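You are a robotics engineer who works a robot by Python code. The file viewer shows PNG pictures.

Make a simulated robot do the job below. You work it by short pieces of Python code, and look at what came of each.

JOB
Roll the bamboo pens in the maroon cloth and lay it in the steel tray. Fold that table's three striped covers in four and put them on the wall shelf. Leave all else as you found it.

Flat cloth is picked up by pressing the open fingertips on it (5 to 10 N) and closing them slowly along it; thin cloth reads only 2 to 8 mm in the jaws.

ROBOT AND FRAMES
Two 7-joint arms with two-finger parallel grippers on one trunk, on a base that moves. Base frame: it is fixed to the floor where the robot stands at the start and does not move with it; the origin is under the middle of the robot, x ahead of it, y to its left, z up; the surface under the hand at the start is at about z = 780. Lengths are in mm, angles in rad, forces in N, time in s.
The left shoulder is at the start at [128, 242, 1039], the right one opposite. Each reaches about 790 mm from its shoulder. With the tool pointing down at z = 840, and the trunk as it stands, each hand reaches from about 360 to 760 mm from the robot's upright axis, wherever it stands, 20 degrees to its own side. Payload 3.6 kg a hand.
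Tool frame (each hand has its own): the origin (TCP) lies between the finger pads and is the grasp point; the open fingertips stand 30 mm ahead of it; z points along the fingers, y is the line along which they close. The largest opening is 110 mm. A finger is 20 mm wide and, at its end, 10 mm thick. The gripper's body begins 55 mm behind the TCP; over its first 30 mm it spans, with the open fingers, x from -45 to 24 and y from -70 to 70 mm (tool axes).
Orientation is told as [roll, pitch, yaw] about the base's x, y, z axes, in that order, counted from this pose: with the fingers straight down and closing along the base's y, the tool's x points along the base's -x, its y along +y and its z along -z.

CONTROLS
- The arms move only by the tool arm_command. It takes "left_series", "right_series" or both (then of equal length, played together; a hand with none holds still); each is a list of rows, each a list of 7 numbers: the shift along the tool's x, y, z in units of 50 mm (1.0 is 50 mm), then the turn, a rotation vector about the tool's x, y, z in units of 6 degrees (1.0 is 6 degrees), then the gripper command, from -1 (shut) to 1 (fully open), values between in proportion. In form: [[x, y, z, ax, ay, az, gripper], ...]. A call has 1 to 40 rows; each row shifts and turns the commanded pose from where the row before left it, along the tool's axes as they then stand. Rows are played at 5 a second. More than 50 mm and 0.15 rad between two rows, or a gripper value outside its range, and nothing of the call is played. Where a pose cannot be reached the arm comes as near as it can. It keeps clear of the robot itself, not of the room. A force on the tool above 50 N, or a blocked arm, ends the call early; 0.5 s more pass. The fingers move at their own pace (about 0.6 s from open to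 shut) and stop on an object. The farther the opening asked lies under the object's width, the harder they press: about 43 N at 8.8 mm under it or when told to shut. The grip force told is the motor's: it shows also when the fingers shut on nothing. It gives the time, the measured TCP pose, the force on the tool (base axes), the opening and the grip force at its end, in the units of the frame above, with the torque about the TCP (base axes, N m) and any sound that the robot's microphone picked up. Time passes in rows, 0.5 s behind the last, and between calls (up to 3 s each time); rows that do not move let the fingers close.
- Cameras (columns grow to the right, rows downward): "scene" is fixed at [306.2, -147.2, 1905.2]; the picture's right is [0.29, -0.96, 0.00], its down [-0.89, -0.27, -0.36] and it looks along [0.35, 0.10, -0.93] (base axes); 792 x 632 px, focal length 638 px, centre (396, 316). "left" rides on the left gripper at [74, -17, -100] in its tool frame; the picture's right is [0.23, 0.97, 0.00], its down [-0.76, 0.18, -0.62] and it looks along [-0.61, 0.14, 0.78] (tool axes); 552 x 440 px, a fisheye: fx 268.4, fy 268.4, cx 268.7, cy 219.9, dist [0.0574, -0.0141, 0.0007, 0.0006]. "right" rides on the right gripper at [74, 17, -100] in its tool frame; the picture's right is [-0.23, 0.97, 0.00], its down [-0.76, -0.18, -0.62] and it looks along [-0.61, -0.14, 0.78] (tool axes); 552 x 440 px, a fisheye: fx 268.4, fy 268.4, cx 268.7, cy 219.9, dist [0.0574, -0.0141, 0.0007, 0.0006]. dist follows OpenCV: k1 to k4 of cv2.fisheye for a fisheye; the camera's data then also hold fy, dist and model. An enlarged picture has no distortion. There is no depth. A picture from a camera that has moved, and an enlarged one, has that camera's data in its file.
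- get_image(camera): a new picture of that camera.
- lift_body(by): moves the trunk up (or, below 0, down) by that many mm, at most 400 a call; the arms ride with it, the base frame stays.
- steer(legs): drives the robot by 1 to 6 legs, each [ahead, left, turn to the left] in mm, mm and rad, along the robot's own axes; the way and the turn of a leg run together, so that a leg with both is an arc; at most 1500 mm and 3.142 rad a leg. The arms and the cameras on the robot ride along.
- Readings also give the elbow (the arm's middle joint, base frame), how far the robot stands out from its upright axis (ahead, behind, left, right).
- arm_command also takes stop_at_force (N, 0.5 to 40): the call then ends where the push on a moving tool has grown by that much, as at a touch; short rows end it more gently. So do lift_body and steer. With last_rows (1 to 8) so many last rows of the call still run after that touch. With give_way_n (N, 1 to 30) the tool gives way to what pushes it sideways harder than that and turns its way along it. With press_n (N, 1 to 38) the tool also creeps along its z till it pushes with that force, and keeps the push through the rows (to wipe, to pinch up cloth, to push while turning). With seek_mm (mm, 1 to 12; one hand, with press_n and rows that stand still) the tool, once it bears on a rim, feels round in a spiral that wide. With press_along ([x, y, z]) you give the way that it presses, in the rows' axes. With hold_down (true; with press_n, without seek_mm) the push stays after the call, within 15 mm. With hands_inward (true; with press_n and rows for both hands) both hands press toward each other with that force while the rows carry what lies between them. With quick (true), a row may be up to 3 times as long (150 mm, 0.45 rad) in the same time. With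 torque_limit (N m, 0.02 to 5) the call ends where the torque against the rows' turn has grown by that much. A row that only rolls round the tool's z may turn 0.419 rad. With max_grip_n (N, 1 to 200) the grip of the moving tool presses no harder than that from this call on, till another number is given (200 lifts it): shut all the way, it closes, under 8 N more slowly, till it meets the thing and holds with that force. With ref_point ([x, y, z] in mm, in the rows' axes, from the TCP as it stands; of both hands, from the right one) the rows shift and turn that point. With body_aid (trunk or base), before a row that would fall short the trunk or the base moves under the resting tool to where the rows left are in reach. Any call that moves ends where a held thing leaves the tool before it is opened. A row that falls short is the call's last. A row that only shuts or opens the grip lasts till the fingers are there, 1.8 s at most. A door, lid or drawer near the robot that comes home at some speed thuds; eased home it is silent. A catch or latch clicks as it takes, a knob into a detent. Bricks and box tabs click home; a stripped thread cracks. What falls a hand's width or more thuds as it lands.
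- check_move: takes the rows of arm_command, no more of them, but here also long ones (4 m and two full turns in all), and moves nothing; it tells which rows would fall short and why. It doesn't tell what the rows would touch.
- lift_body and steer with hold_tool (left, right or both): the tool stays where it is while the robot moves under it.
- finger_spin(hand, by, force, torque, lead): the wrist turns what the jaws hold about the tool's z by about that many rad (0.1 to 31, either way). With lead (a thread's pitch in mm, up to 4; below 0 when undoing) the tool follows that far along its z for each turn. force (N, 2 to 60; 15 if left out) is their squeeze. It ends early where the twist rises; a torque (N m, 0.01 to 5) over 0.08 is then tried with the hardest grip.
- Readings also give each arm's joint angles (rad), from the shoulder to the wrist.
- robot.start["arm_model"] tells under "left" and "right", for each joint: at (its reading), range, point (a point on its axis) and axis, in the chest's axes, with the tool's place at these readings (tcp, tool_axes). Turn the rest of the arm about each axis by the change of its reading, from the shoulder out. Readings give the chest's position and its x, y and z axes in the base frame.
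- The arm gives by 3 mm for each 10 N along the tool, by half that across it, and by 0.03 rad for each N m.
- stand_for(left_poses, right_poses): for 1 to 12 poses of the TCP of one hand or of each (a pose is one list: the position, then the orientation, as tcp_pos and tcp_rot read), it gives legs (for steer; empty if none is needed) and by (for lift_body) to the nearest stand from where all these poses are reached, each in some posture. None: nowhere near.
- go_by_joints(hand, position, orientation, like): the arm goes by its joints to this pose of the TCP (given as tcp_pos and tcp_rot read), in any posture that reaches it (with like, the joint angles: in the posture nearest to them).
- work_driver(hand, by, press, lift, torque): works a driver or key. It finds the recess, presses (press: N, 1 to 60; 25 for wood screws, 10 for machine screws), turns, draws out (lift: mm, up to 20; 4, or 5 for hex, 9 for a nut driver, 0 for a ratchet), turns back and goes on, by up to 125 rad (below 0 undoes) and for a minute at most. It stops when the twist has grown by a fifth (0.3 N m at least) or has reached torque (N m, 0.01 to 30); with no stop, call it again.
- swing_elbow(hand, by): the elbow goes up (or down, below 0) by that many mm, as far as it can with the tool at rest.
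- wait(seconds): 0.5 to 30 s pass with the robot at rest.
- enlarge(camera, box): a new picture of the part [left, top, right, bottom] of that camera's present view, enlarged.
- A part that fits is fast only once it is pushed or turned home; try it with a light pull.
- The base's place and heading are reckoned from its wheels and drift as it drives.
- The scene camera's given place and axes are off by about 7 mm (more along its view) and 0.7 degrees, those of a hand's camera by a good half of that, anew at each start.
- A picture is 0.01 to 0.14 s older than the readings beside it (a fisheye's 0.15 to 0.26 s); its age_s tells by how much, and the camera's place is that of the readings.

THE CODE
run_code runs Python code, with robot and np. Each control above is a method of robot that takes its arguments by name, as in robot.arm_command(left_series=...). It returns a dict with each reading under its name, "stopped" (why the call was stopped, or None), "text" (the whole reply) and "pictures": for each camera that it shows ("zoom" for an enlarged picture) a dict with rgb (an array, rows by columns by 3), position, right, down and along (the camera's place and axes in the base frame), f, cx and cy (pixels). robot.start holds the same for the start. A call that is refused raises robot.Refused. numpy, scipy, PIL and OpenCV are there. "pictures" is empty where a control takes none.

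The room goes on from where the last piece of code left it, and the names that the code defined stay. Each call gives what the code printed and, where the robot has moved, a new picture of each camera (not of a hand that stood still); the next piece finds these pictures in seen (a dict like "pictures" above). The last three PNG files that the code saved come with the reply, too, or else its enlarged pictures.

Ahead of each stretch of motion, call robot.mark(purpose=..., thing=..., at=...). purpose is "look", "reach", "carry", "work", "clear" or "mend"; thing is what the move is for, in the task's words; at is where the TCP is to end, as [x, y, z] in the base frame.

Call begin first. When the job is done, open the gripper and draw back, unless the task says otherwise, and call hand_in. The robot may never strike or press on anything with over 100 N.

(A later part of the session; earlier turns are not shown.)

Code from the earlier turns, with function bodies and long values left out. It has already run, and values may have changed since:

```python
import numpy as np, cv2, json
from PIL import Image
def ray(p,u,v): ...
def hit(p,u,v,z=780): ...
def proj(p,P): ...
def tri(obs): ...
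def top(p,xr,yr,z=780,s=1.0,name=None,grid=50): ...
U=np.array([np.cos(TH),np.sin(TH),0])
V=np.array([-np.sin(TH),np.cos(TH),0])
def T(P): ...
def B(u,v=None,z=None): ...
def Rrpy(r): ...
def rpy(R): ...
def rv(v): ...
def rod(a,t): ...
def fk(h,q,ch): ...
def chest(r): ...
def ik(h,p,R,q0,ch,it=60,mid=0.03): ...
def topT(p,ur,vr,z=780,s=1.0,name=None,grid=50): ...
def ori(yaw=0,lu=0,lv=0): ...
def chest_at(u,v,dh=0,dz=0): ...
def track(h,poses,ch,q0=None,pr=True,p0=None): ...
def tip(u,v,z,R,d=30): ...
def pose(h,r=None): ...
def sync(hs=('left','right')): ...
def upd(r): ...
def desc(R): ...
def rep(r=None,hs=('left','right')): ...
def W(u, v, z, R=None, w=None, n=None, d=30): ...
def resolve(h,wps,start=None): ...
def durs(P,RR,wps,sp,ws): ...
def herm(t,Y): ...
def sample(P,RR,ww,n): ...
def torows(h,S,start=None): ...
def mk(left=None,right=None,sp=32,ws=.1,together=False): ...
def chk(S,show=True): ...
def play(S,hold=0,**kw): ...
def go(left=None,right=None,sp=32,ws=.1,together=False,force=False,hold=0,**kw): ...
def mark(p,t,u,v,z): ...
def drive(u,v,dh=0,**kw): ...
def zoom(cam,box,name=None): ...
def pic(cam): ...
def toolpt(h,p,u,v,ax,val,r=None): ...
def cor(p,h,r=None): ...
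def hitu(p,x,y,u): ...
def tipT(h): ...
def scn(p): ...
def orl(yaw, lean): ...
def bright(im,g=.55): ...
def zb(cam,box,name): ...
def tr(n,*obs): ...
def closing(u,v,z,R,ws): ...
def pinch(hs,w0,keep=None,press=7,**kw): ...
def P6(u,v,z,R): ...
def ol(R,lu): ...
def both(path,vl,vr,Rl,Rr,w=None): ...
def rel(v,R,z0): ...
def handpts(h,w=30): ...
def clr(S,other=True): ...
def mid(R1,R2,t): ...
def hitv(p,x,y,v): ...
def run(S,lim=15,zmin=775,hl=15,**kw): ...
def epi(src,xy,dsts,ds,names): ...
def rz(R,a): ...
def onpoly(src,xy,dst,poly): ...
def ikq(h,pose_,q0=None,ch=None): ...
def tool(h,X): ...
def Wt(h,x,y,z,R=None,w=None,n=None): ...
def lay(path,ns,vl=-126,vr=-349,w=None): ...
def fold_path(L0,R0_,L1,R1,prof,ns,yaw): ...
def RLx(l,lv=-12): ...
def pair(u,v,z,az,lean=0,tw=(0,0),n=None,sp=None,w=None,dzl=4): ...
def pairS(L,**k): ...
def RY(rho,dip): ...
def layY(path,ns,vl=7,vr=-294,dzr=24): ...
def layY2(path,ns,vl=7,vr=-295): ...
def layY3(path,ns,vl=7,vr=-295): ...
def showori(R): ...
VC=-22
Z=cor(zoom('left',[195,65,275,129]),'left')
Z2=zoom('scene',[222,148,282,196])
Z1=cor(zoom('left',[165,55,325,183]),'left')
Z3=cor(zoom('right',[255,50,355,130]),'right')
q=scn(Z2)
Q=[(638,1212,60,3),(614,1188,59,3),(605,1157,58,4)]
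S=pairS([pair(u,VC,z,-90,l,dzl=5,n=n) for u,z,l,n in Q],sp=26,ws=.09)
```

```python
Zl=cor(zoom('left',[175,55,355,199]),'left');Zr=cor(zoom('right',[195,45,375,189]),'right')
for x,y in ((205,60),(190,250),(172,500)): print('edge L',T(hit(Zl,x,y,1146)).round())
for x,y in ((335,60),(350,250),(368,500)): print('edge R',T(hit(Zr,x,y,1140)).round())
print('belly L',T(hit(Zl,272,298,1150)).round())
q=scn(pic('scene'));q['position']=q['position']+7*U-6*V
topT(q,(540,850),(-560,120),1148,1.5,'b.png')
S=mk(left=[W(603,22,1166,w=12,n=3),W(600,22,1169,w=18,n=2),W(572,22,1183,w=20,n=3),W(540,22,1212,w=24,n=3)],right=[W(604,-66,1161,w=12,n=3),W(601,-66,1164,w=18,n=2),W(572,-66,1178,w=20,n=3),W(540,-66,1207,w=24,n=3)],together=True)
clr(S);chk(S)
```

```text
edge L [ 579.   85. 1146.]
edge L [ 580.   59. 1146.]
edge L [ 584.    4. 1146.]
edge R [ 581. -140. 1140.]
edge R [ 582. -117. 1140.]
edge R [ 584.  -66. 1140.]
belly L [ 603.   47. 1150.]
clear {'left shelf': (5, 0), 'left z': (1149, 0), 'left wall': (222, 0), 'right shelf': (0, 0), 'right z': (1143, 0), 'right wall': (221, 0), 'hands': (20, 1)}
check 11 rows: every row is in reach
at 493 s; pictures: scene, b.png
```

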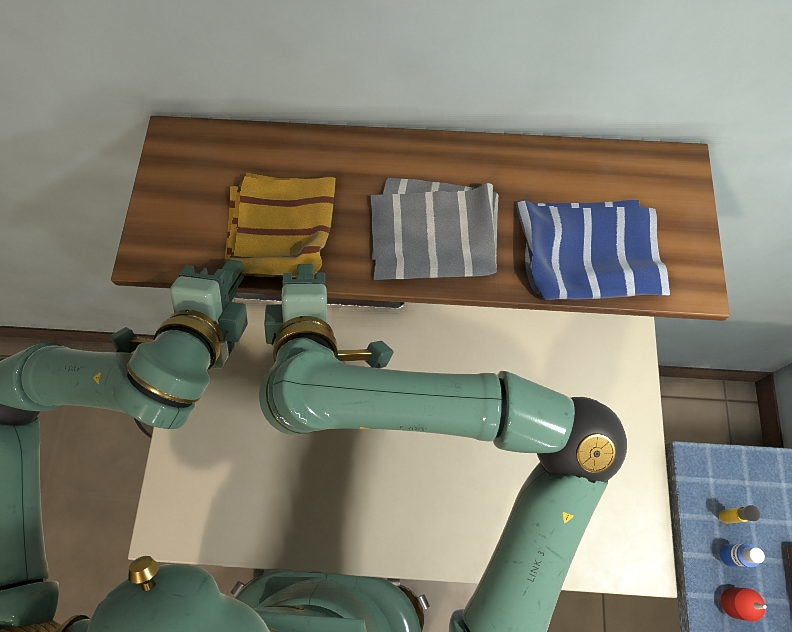

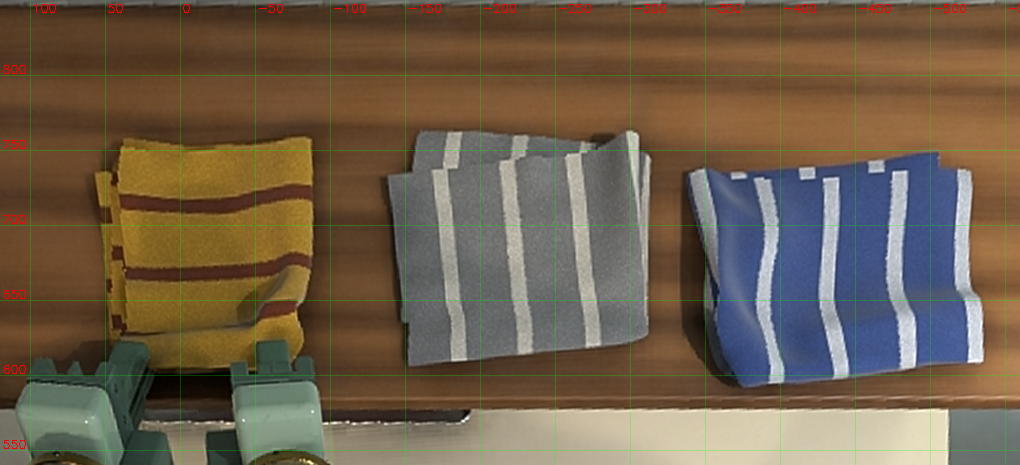

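```python
S=mk(left=[W(605,22,1167,w=12,n=3),W(602,22,1170,w=18,n=2),W(574,22,1183,w=20,n=3),W(530,26,1216,w=30,n=4)],right=[W(605,-66,1163,w=12,n=3),W(602,-66,1166,w=18,n=2),W(574,-66,1179,w=20,n=3),W(530,-72,1212,w=30,n=4)],together=True)
mark('clear','yellow cover',505,-22,1230)
run(S,lim=0,hold=1)
zb('scene',[195,150,365,300],'s.png')
```

```text
clear {'left shelf': (5, 0), 'left z': (1149, 0), 'left wall': (221, 3), 'right shelf': (0, 0), 'right z': (1144, 0), 'right wall': (221, 3), 'hands': (20, 6)}
t 495.8 stopped None base [33.5, -32.0, 0.225] chest [ 105.  -38. 1124.]
  left tcp [ 502.7   28.5 1232.6] tip [ 528.1   26.1 1216.9] ori [-94.   58.1  -5.6] dcmd [-1.9  0.1  0.8] w 30.2 gf 0.0 F [-0.4 -0.6  0.3] elb [ 399.  307. 1228.] q [ 2.11  0.42 -1.1   2.13  2.05 -2.46  0.81]
  right tcp [ 503.7  -77.1 1227.8] tip [ 528.9  -71.9 1212.3] ori [94.4 57.8 11.8] dcmd [-1.2  0.1  0.3] w 30.4 gf 0.1 F [-0.1  0.2  0.1] elb [ 369. -394. 1277.] q [ 2.33  0.46 -1.36  2.11 -2.58  1.95  2.52]
at 496 s; pictures: scene, right, left, s.png
```

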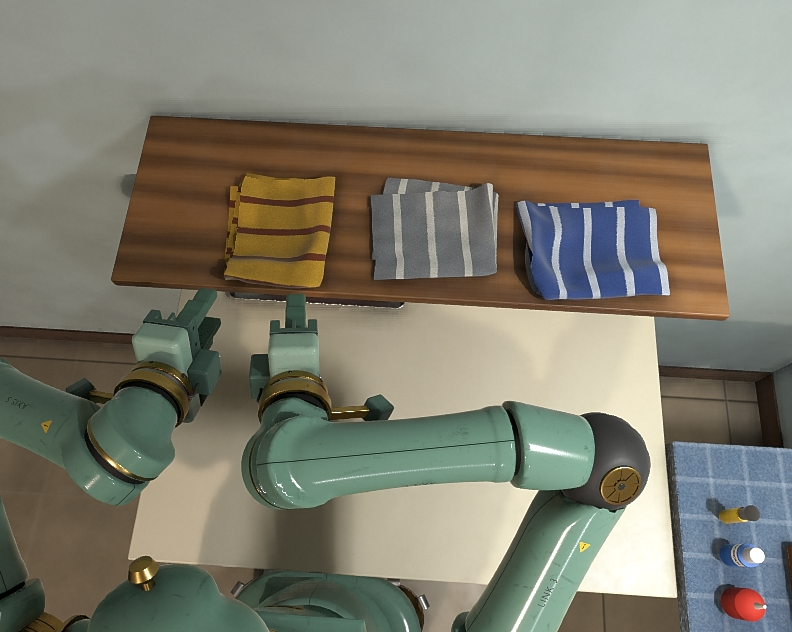

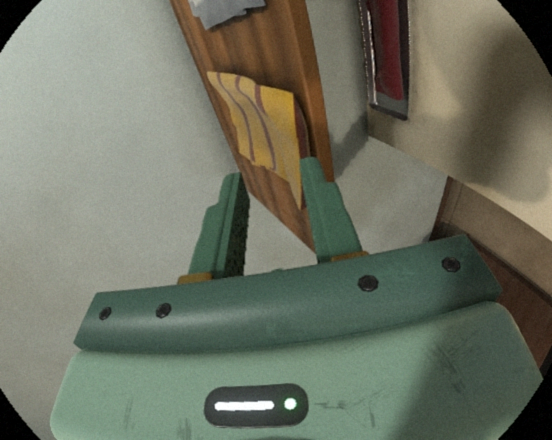

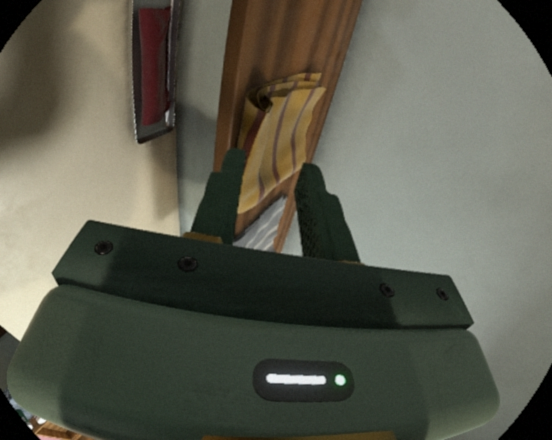

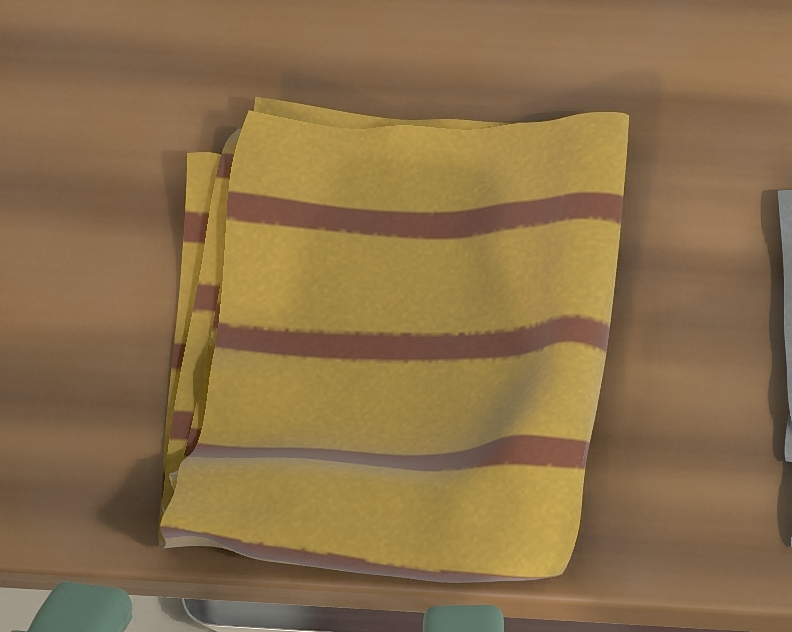

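```python
Zl=cor(zb('left',[215,55,355,167],'l.png'),'left');Zr=cor(zb('right',[195,60,345,220],'r.png'),'right');Zs=scn(zoom('scene',[195,150,365,300]));Zs['position']=Zs['position']+7*U-6*V
a=bright(zoom('left',[100,0,220,150])['rgb'],.65);b=bright(zoom('right',[330,0,450,135])['rgb'],.65)
Image.fromarray(np.hstack([a,b])).save('t.png')
```

```text
at 496 s; pictures: l.png, r.png, t.png
```

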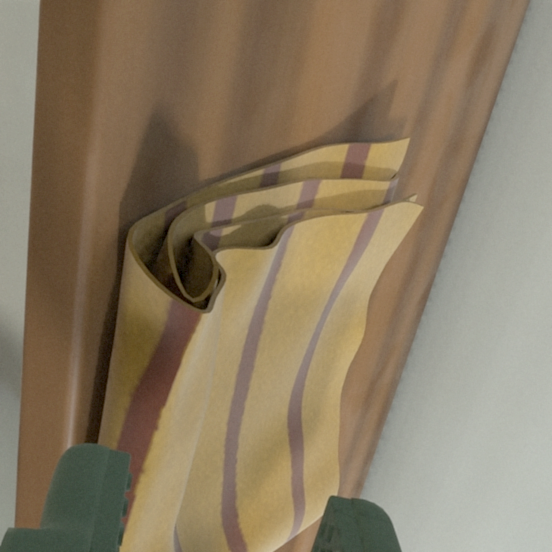

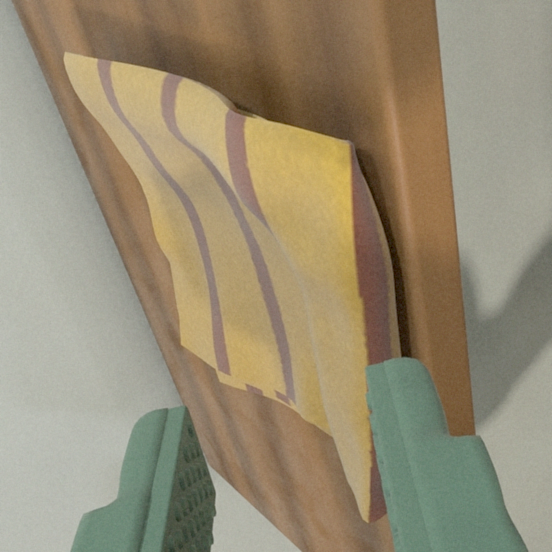

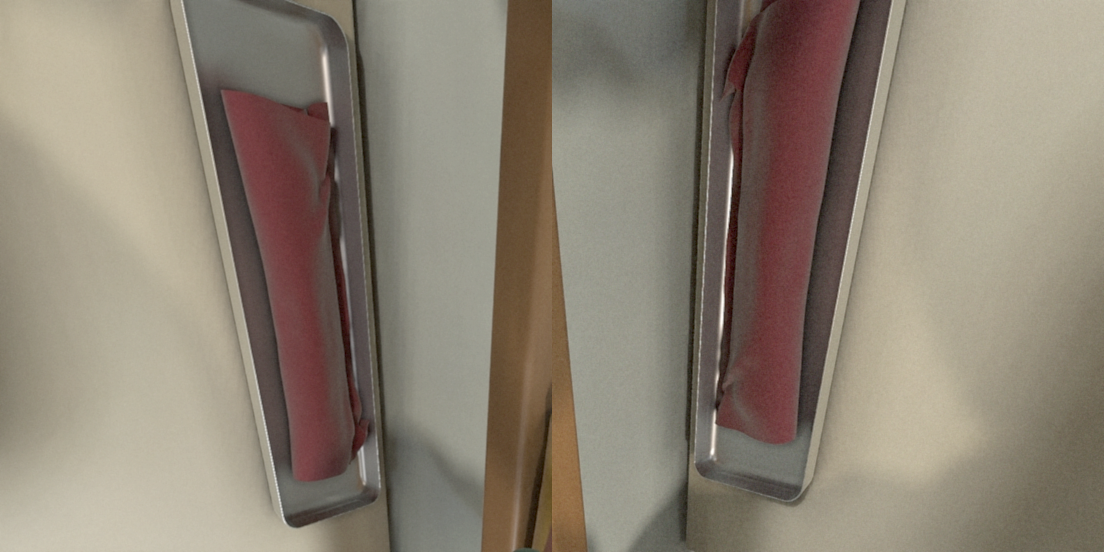

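```python
tr('spine L',(Zl,208,311),(Zr,370,522))
tr('spine L s',(Zl,208,311),(Zs,161,528))
tr('spine L rs',(Zr,370,522),(Zs,161,528))
tr('spine R',(Zr,351,143),(Zs,563,575))
tr('hem R',(Zr,65,53),(Zs,628,114))
tr('hem R l',(Zl,338,497),(Zr,65,53))
tr('hem L',(Zl,423,207),(Zr,181,345))
tr('bottom L',(Zl,409,139),(Zs,187,152))
print(T(hit(Zl,128,240,1150)))
```

```text
spine L [ 591.7   31.7 1168.4] [2.5 2.5]
spine L s [ 588.1   34.1 1173.5] [0.4 0.4]
spine L rs [ 593.6   37.2 1163.7] [1. 1.]
spine R [ 593.5  -84.3 1146. ] [1.6 1.6]
hem R [ 754.8  -88.2 1154. ] [0.4 0.4]
hem R l [ 757.6  -88.1 1157.8] [4.4 4.4]
hem L [ 742.    32.  1159.6] [2.2 2.2]
bottom L [ 729.6   52.3 1155.2] [1.3 1.3]
[ 588.62   40.31 1150.  ]
at 496 s; pictures: none, as the robot has not moved
```

```python
S=mk(left=[W(455,75,1215,w=110)],right=[W(455,-130,1212,w=110)],together=True,sp=22)
mark('clear','striped covers',430,-27,1230)
run(S,hold=1)
p=pic('scene');s0=robot.start['pictures']['scene']['rgb']
Image.fromarray(np.hstack([s0,p['rgb']])).save('a.png')
zb('scene',[200,100,700,330],'s.png')
```

```text
clear {'left shelf': (82, 0), 'left z': (1160, 6), 'left wall': (275, 0), 'right shelf': (80, 0), 'right z': (1156, 6), 'right wall': (275, 0), 'hands': (36, 0)}
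t 497.7 stopped None base [33.5, -32.0, 0.225] chest [ 105.  -38. 1123.]
  left tcp [ 428.4   77.4 1230.8] tip [ 453.8   74.9 1215. ] ori [-93.9  58.   -5.6] dcmd [-1.2  0.  -0. ] w 109.8 gf 0.1 F [-0.3 -0.8  0.1] elb [ 351.  362. 1266.] q [ 2.31  0.62 -1.11  2.38  2.31 -2.4   0.96]
  right tcp [ 428.9 -135.1 1228.2] tip [ 454.1 -130.  1212.7] ori [94.5 57.7 11.8] dcmd [-0.9 -0.   0.7] w 109.4 gf 0.1 F [-0.   0.3  0.2] elb [ 330. -447. 1284.] q [ 2.42  0.65 -1.24  2.38 -2.42  2.06  2.55]
at 498 s; pictures: scene, right, left, a.png, s.png
```

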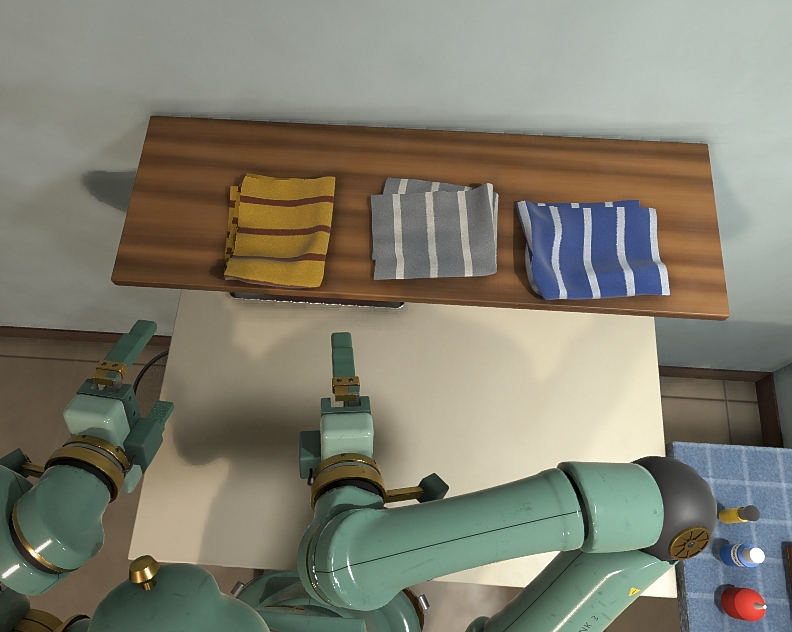

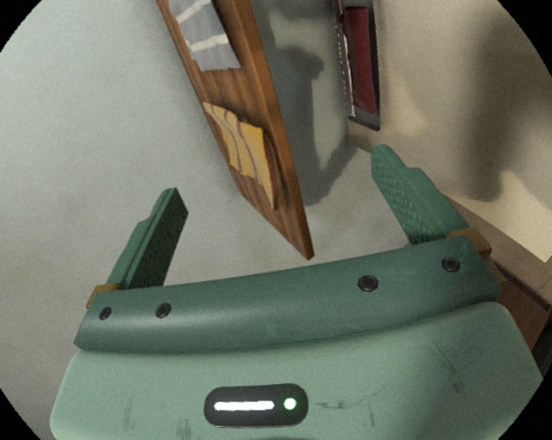

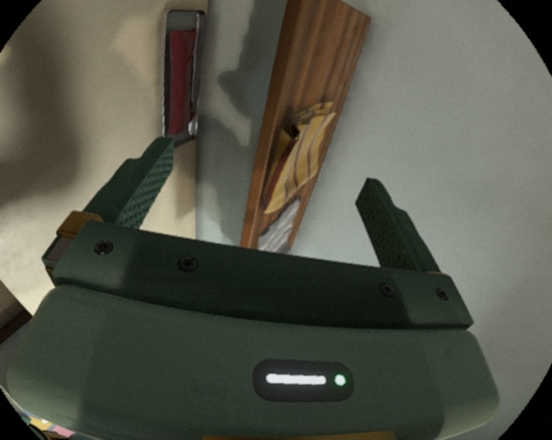

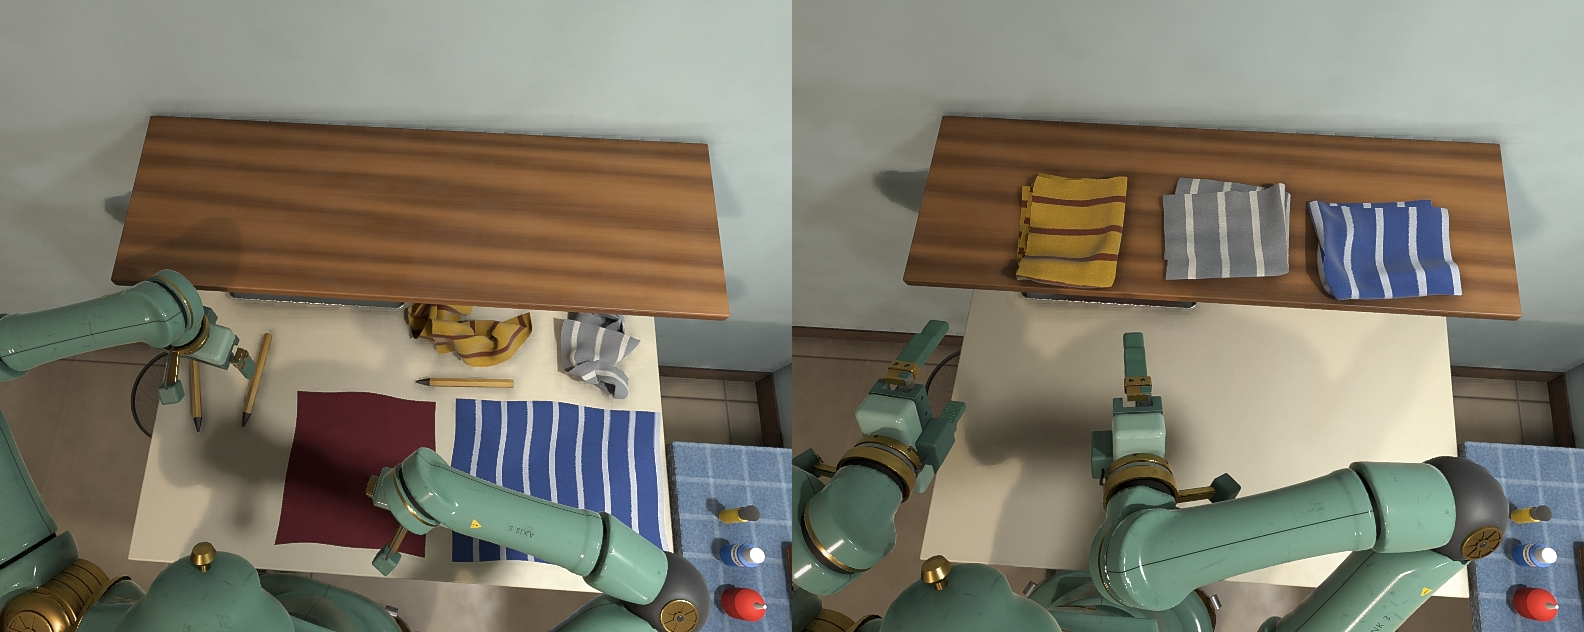

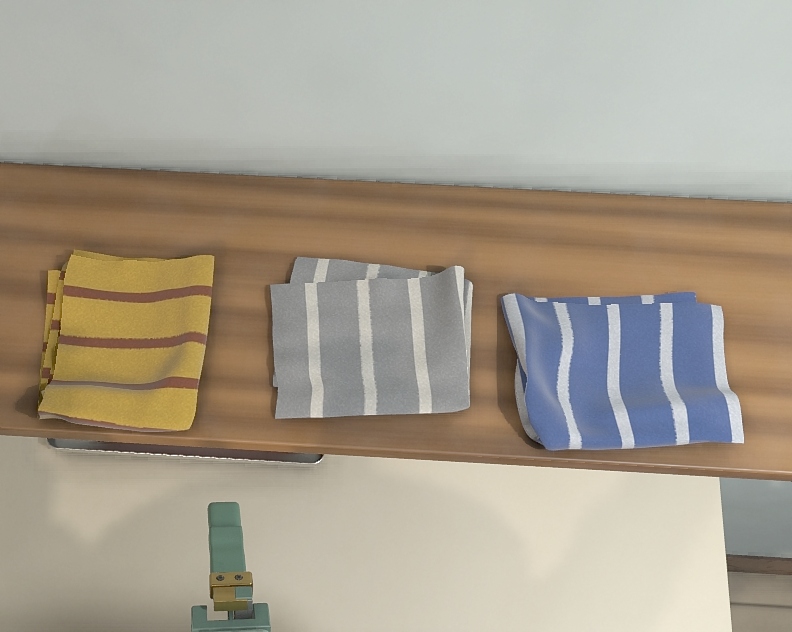

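```python
a=topT(cor(pic('left'),'left'),(230,860),(-680,260),783,1.0,None,100);b=topT(cor(pic('right'),'right'),(230,860),(-680,260),779,1.0,None,100)
Image.fromarray(bright(np.vstack([a,b]),.75)).save('a.png')
zb('left',[130,0,240,150],'l.png')
```

```text
at 498 s; pictures: a.png, l.png
```

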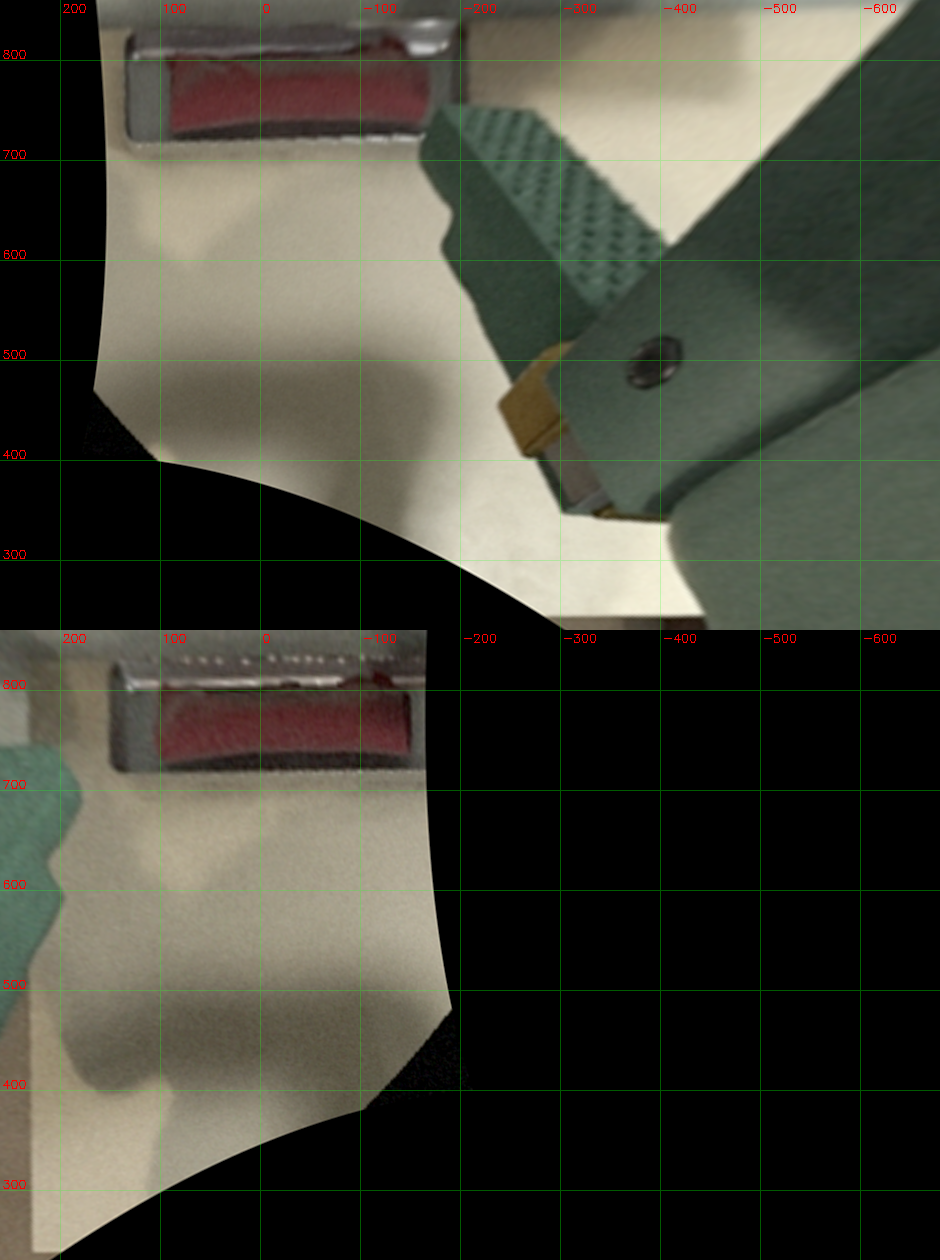

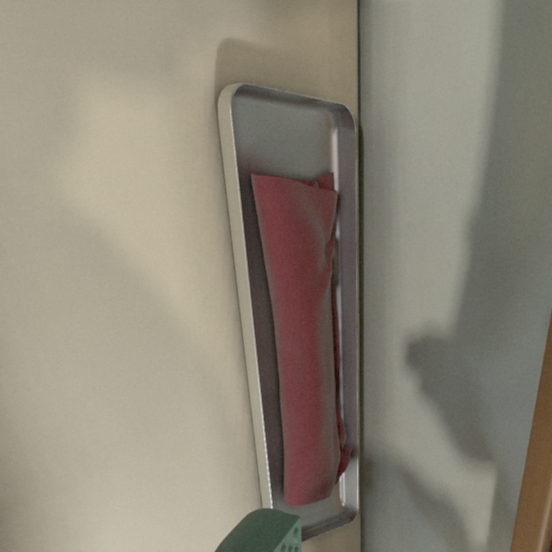

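Request:
hand_in()

```text
Handed in.
```

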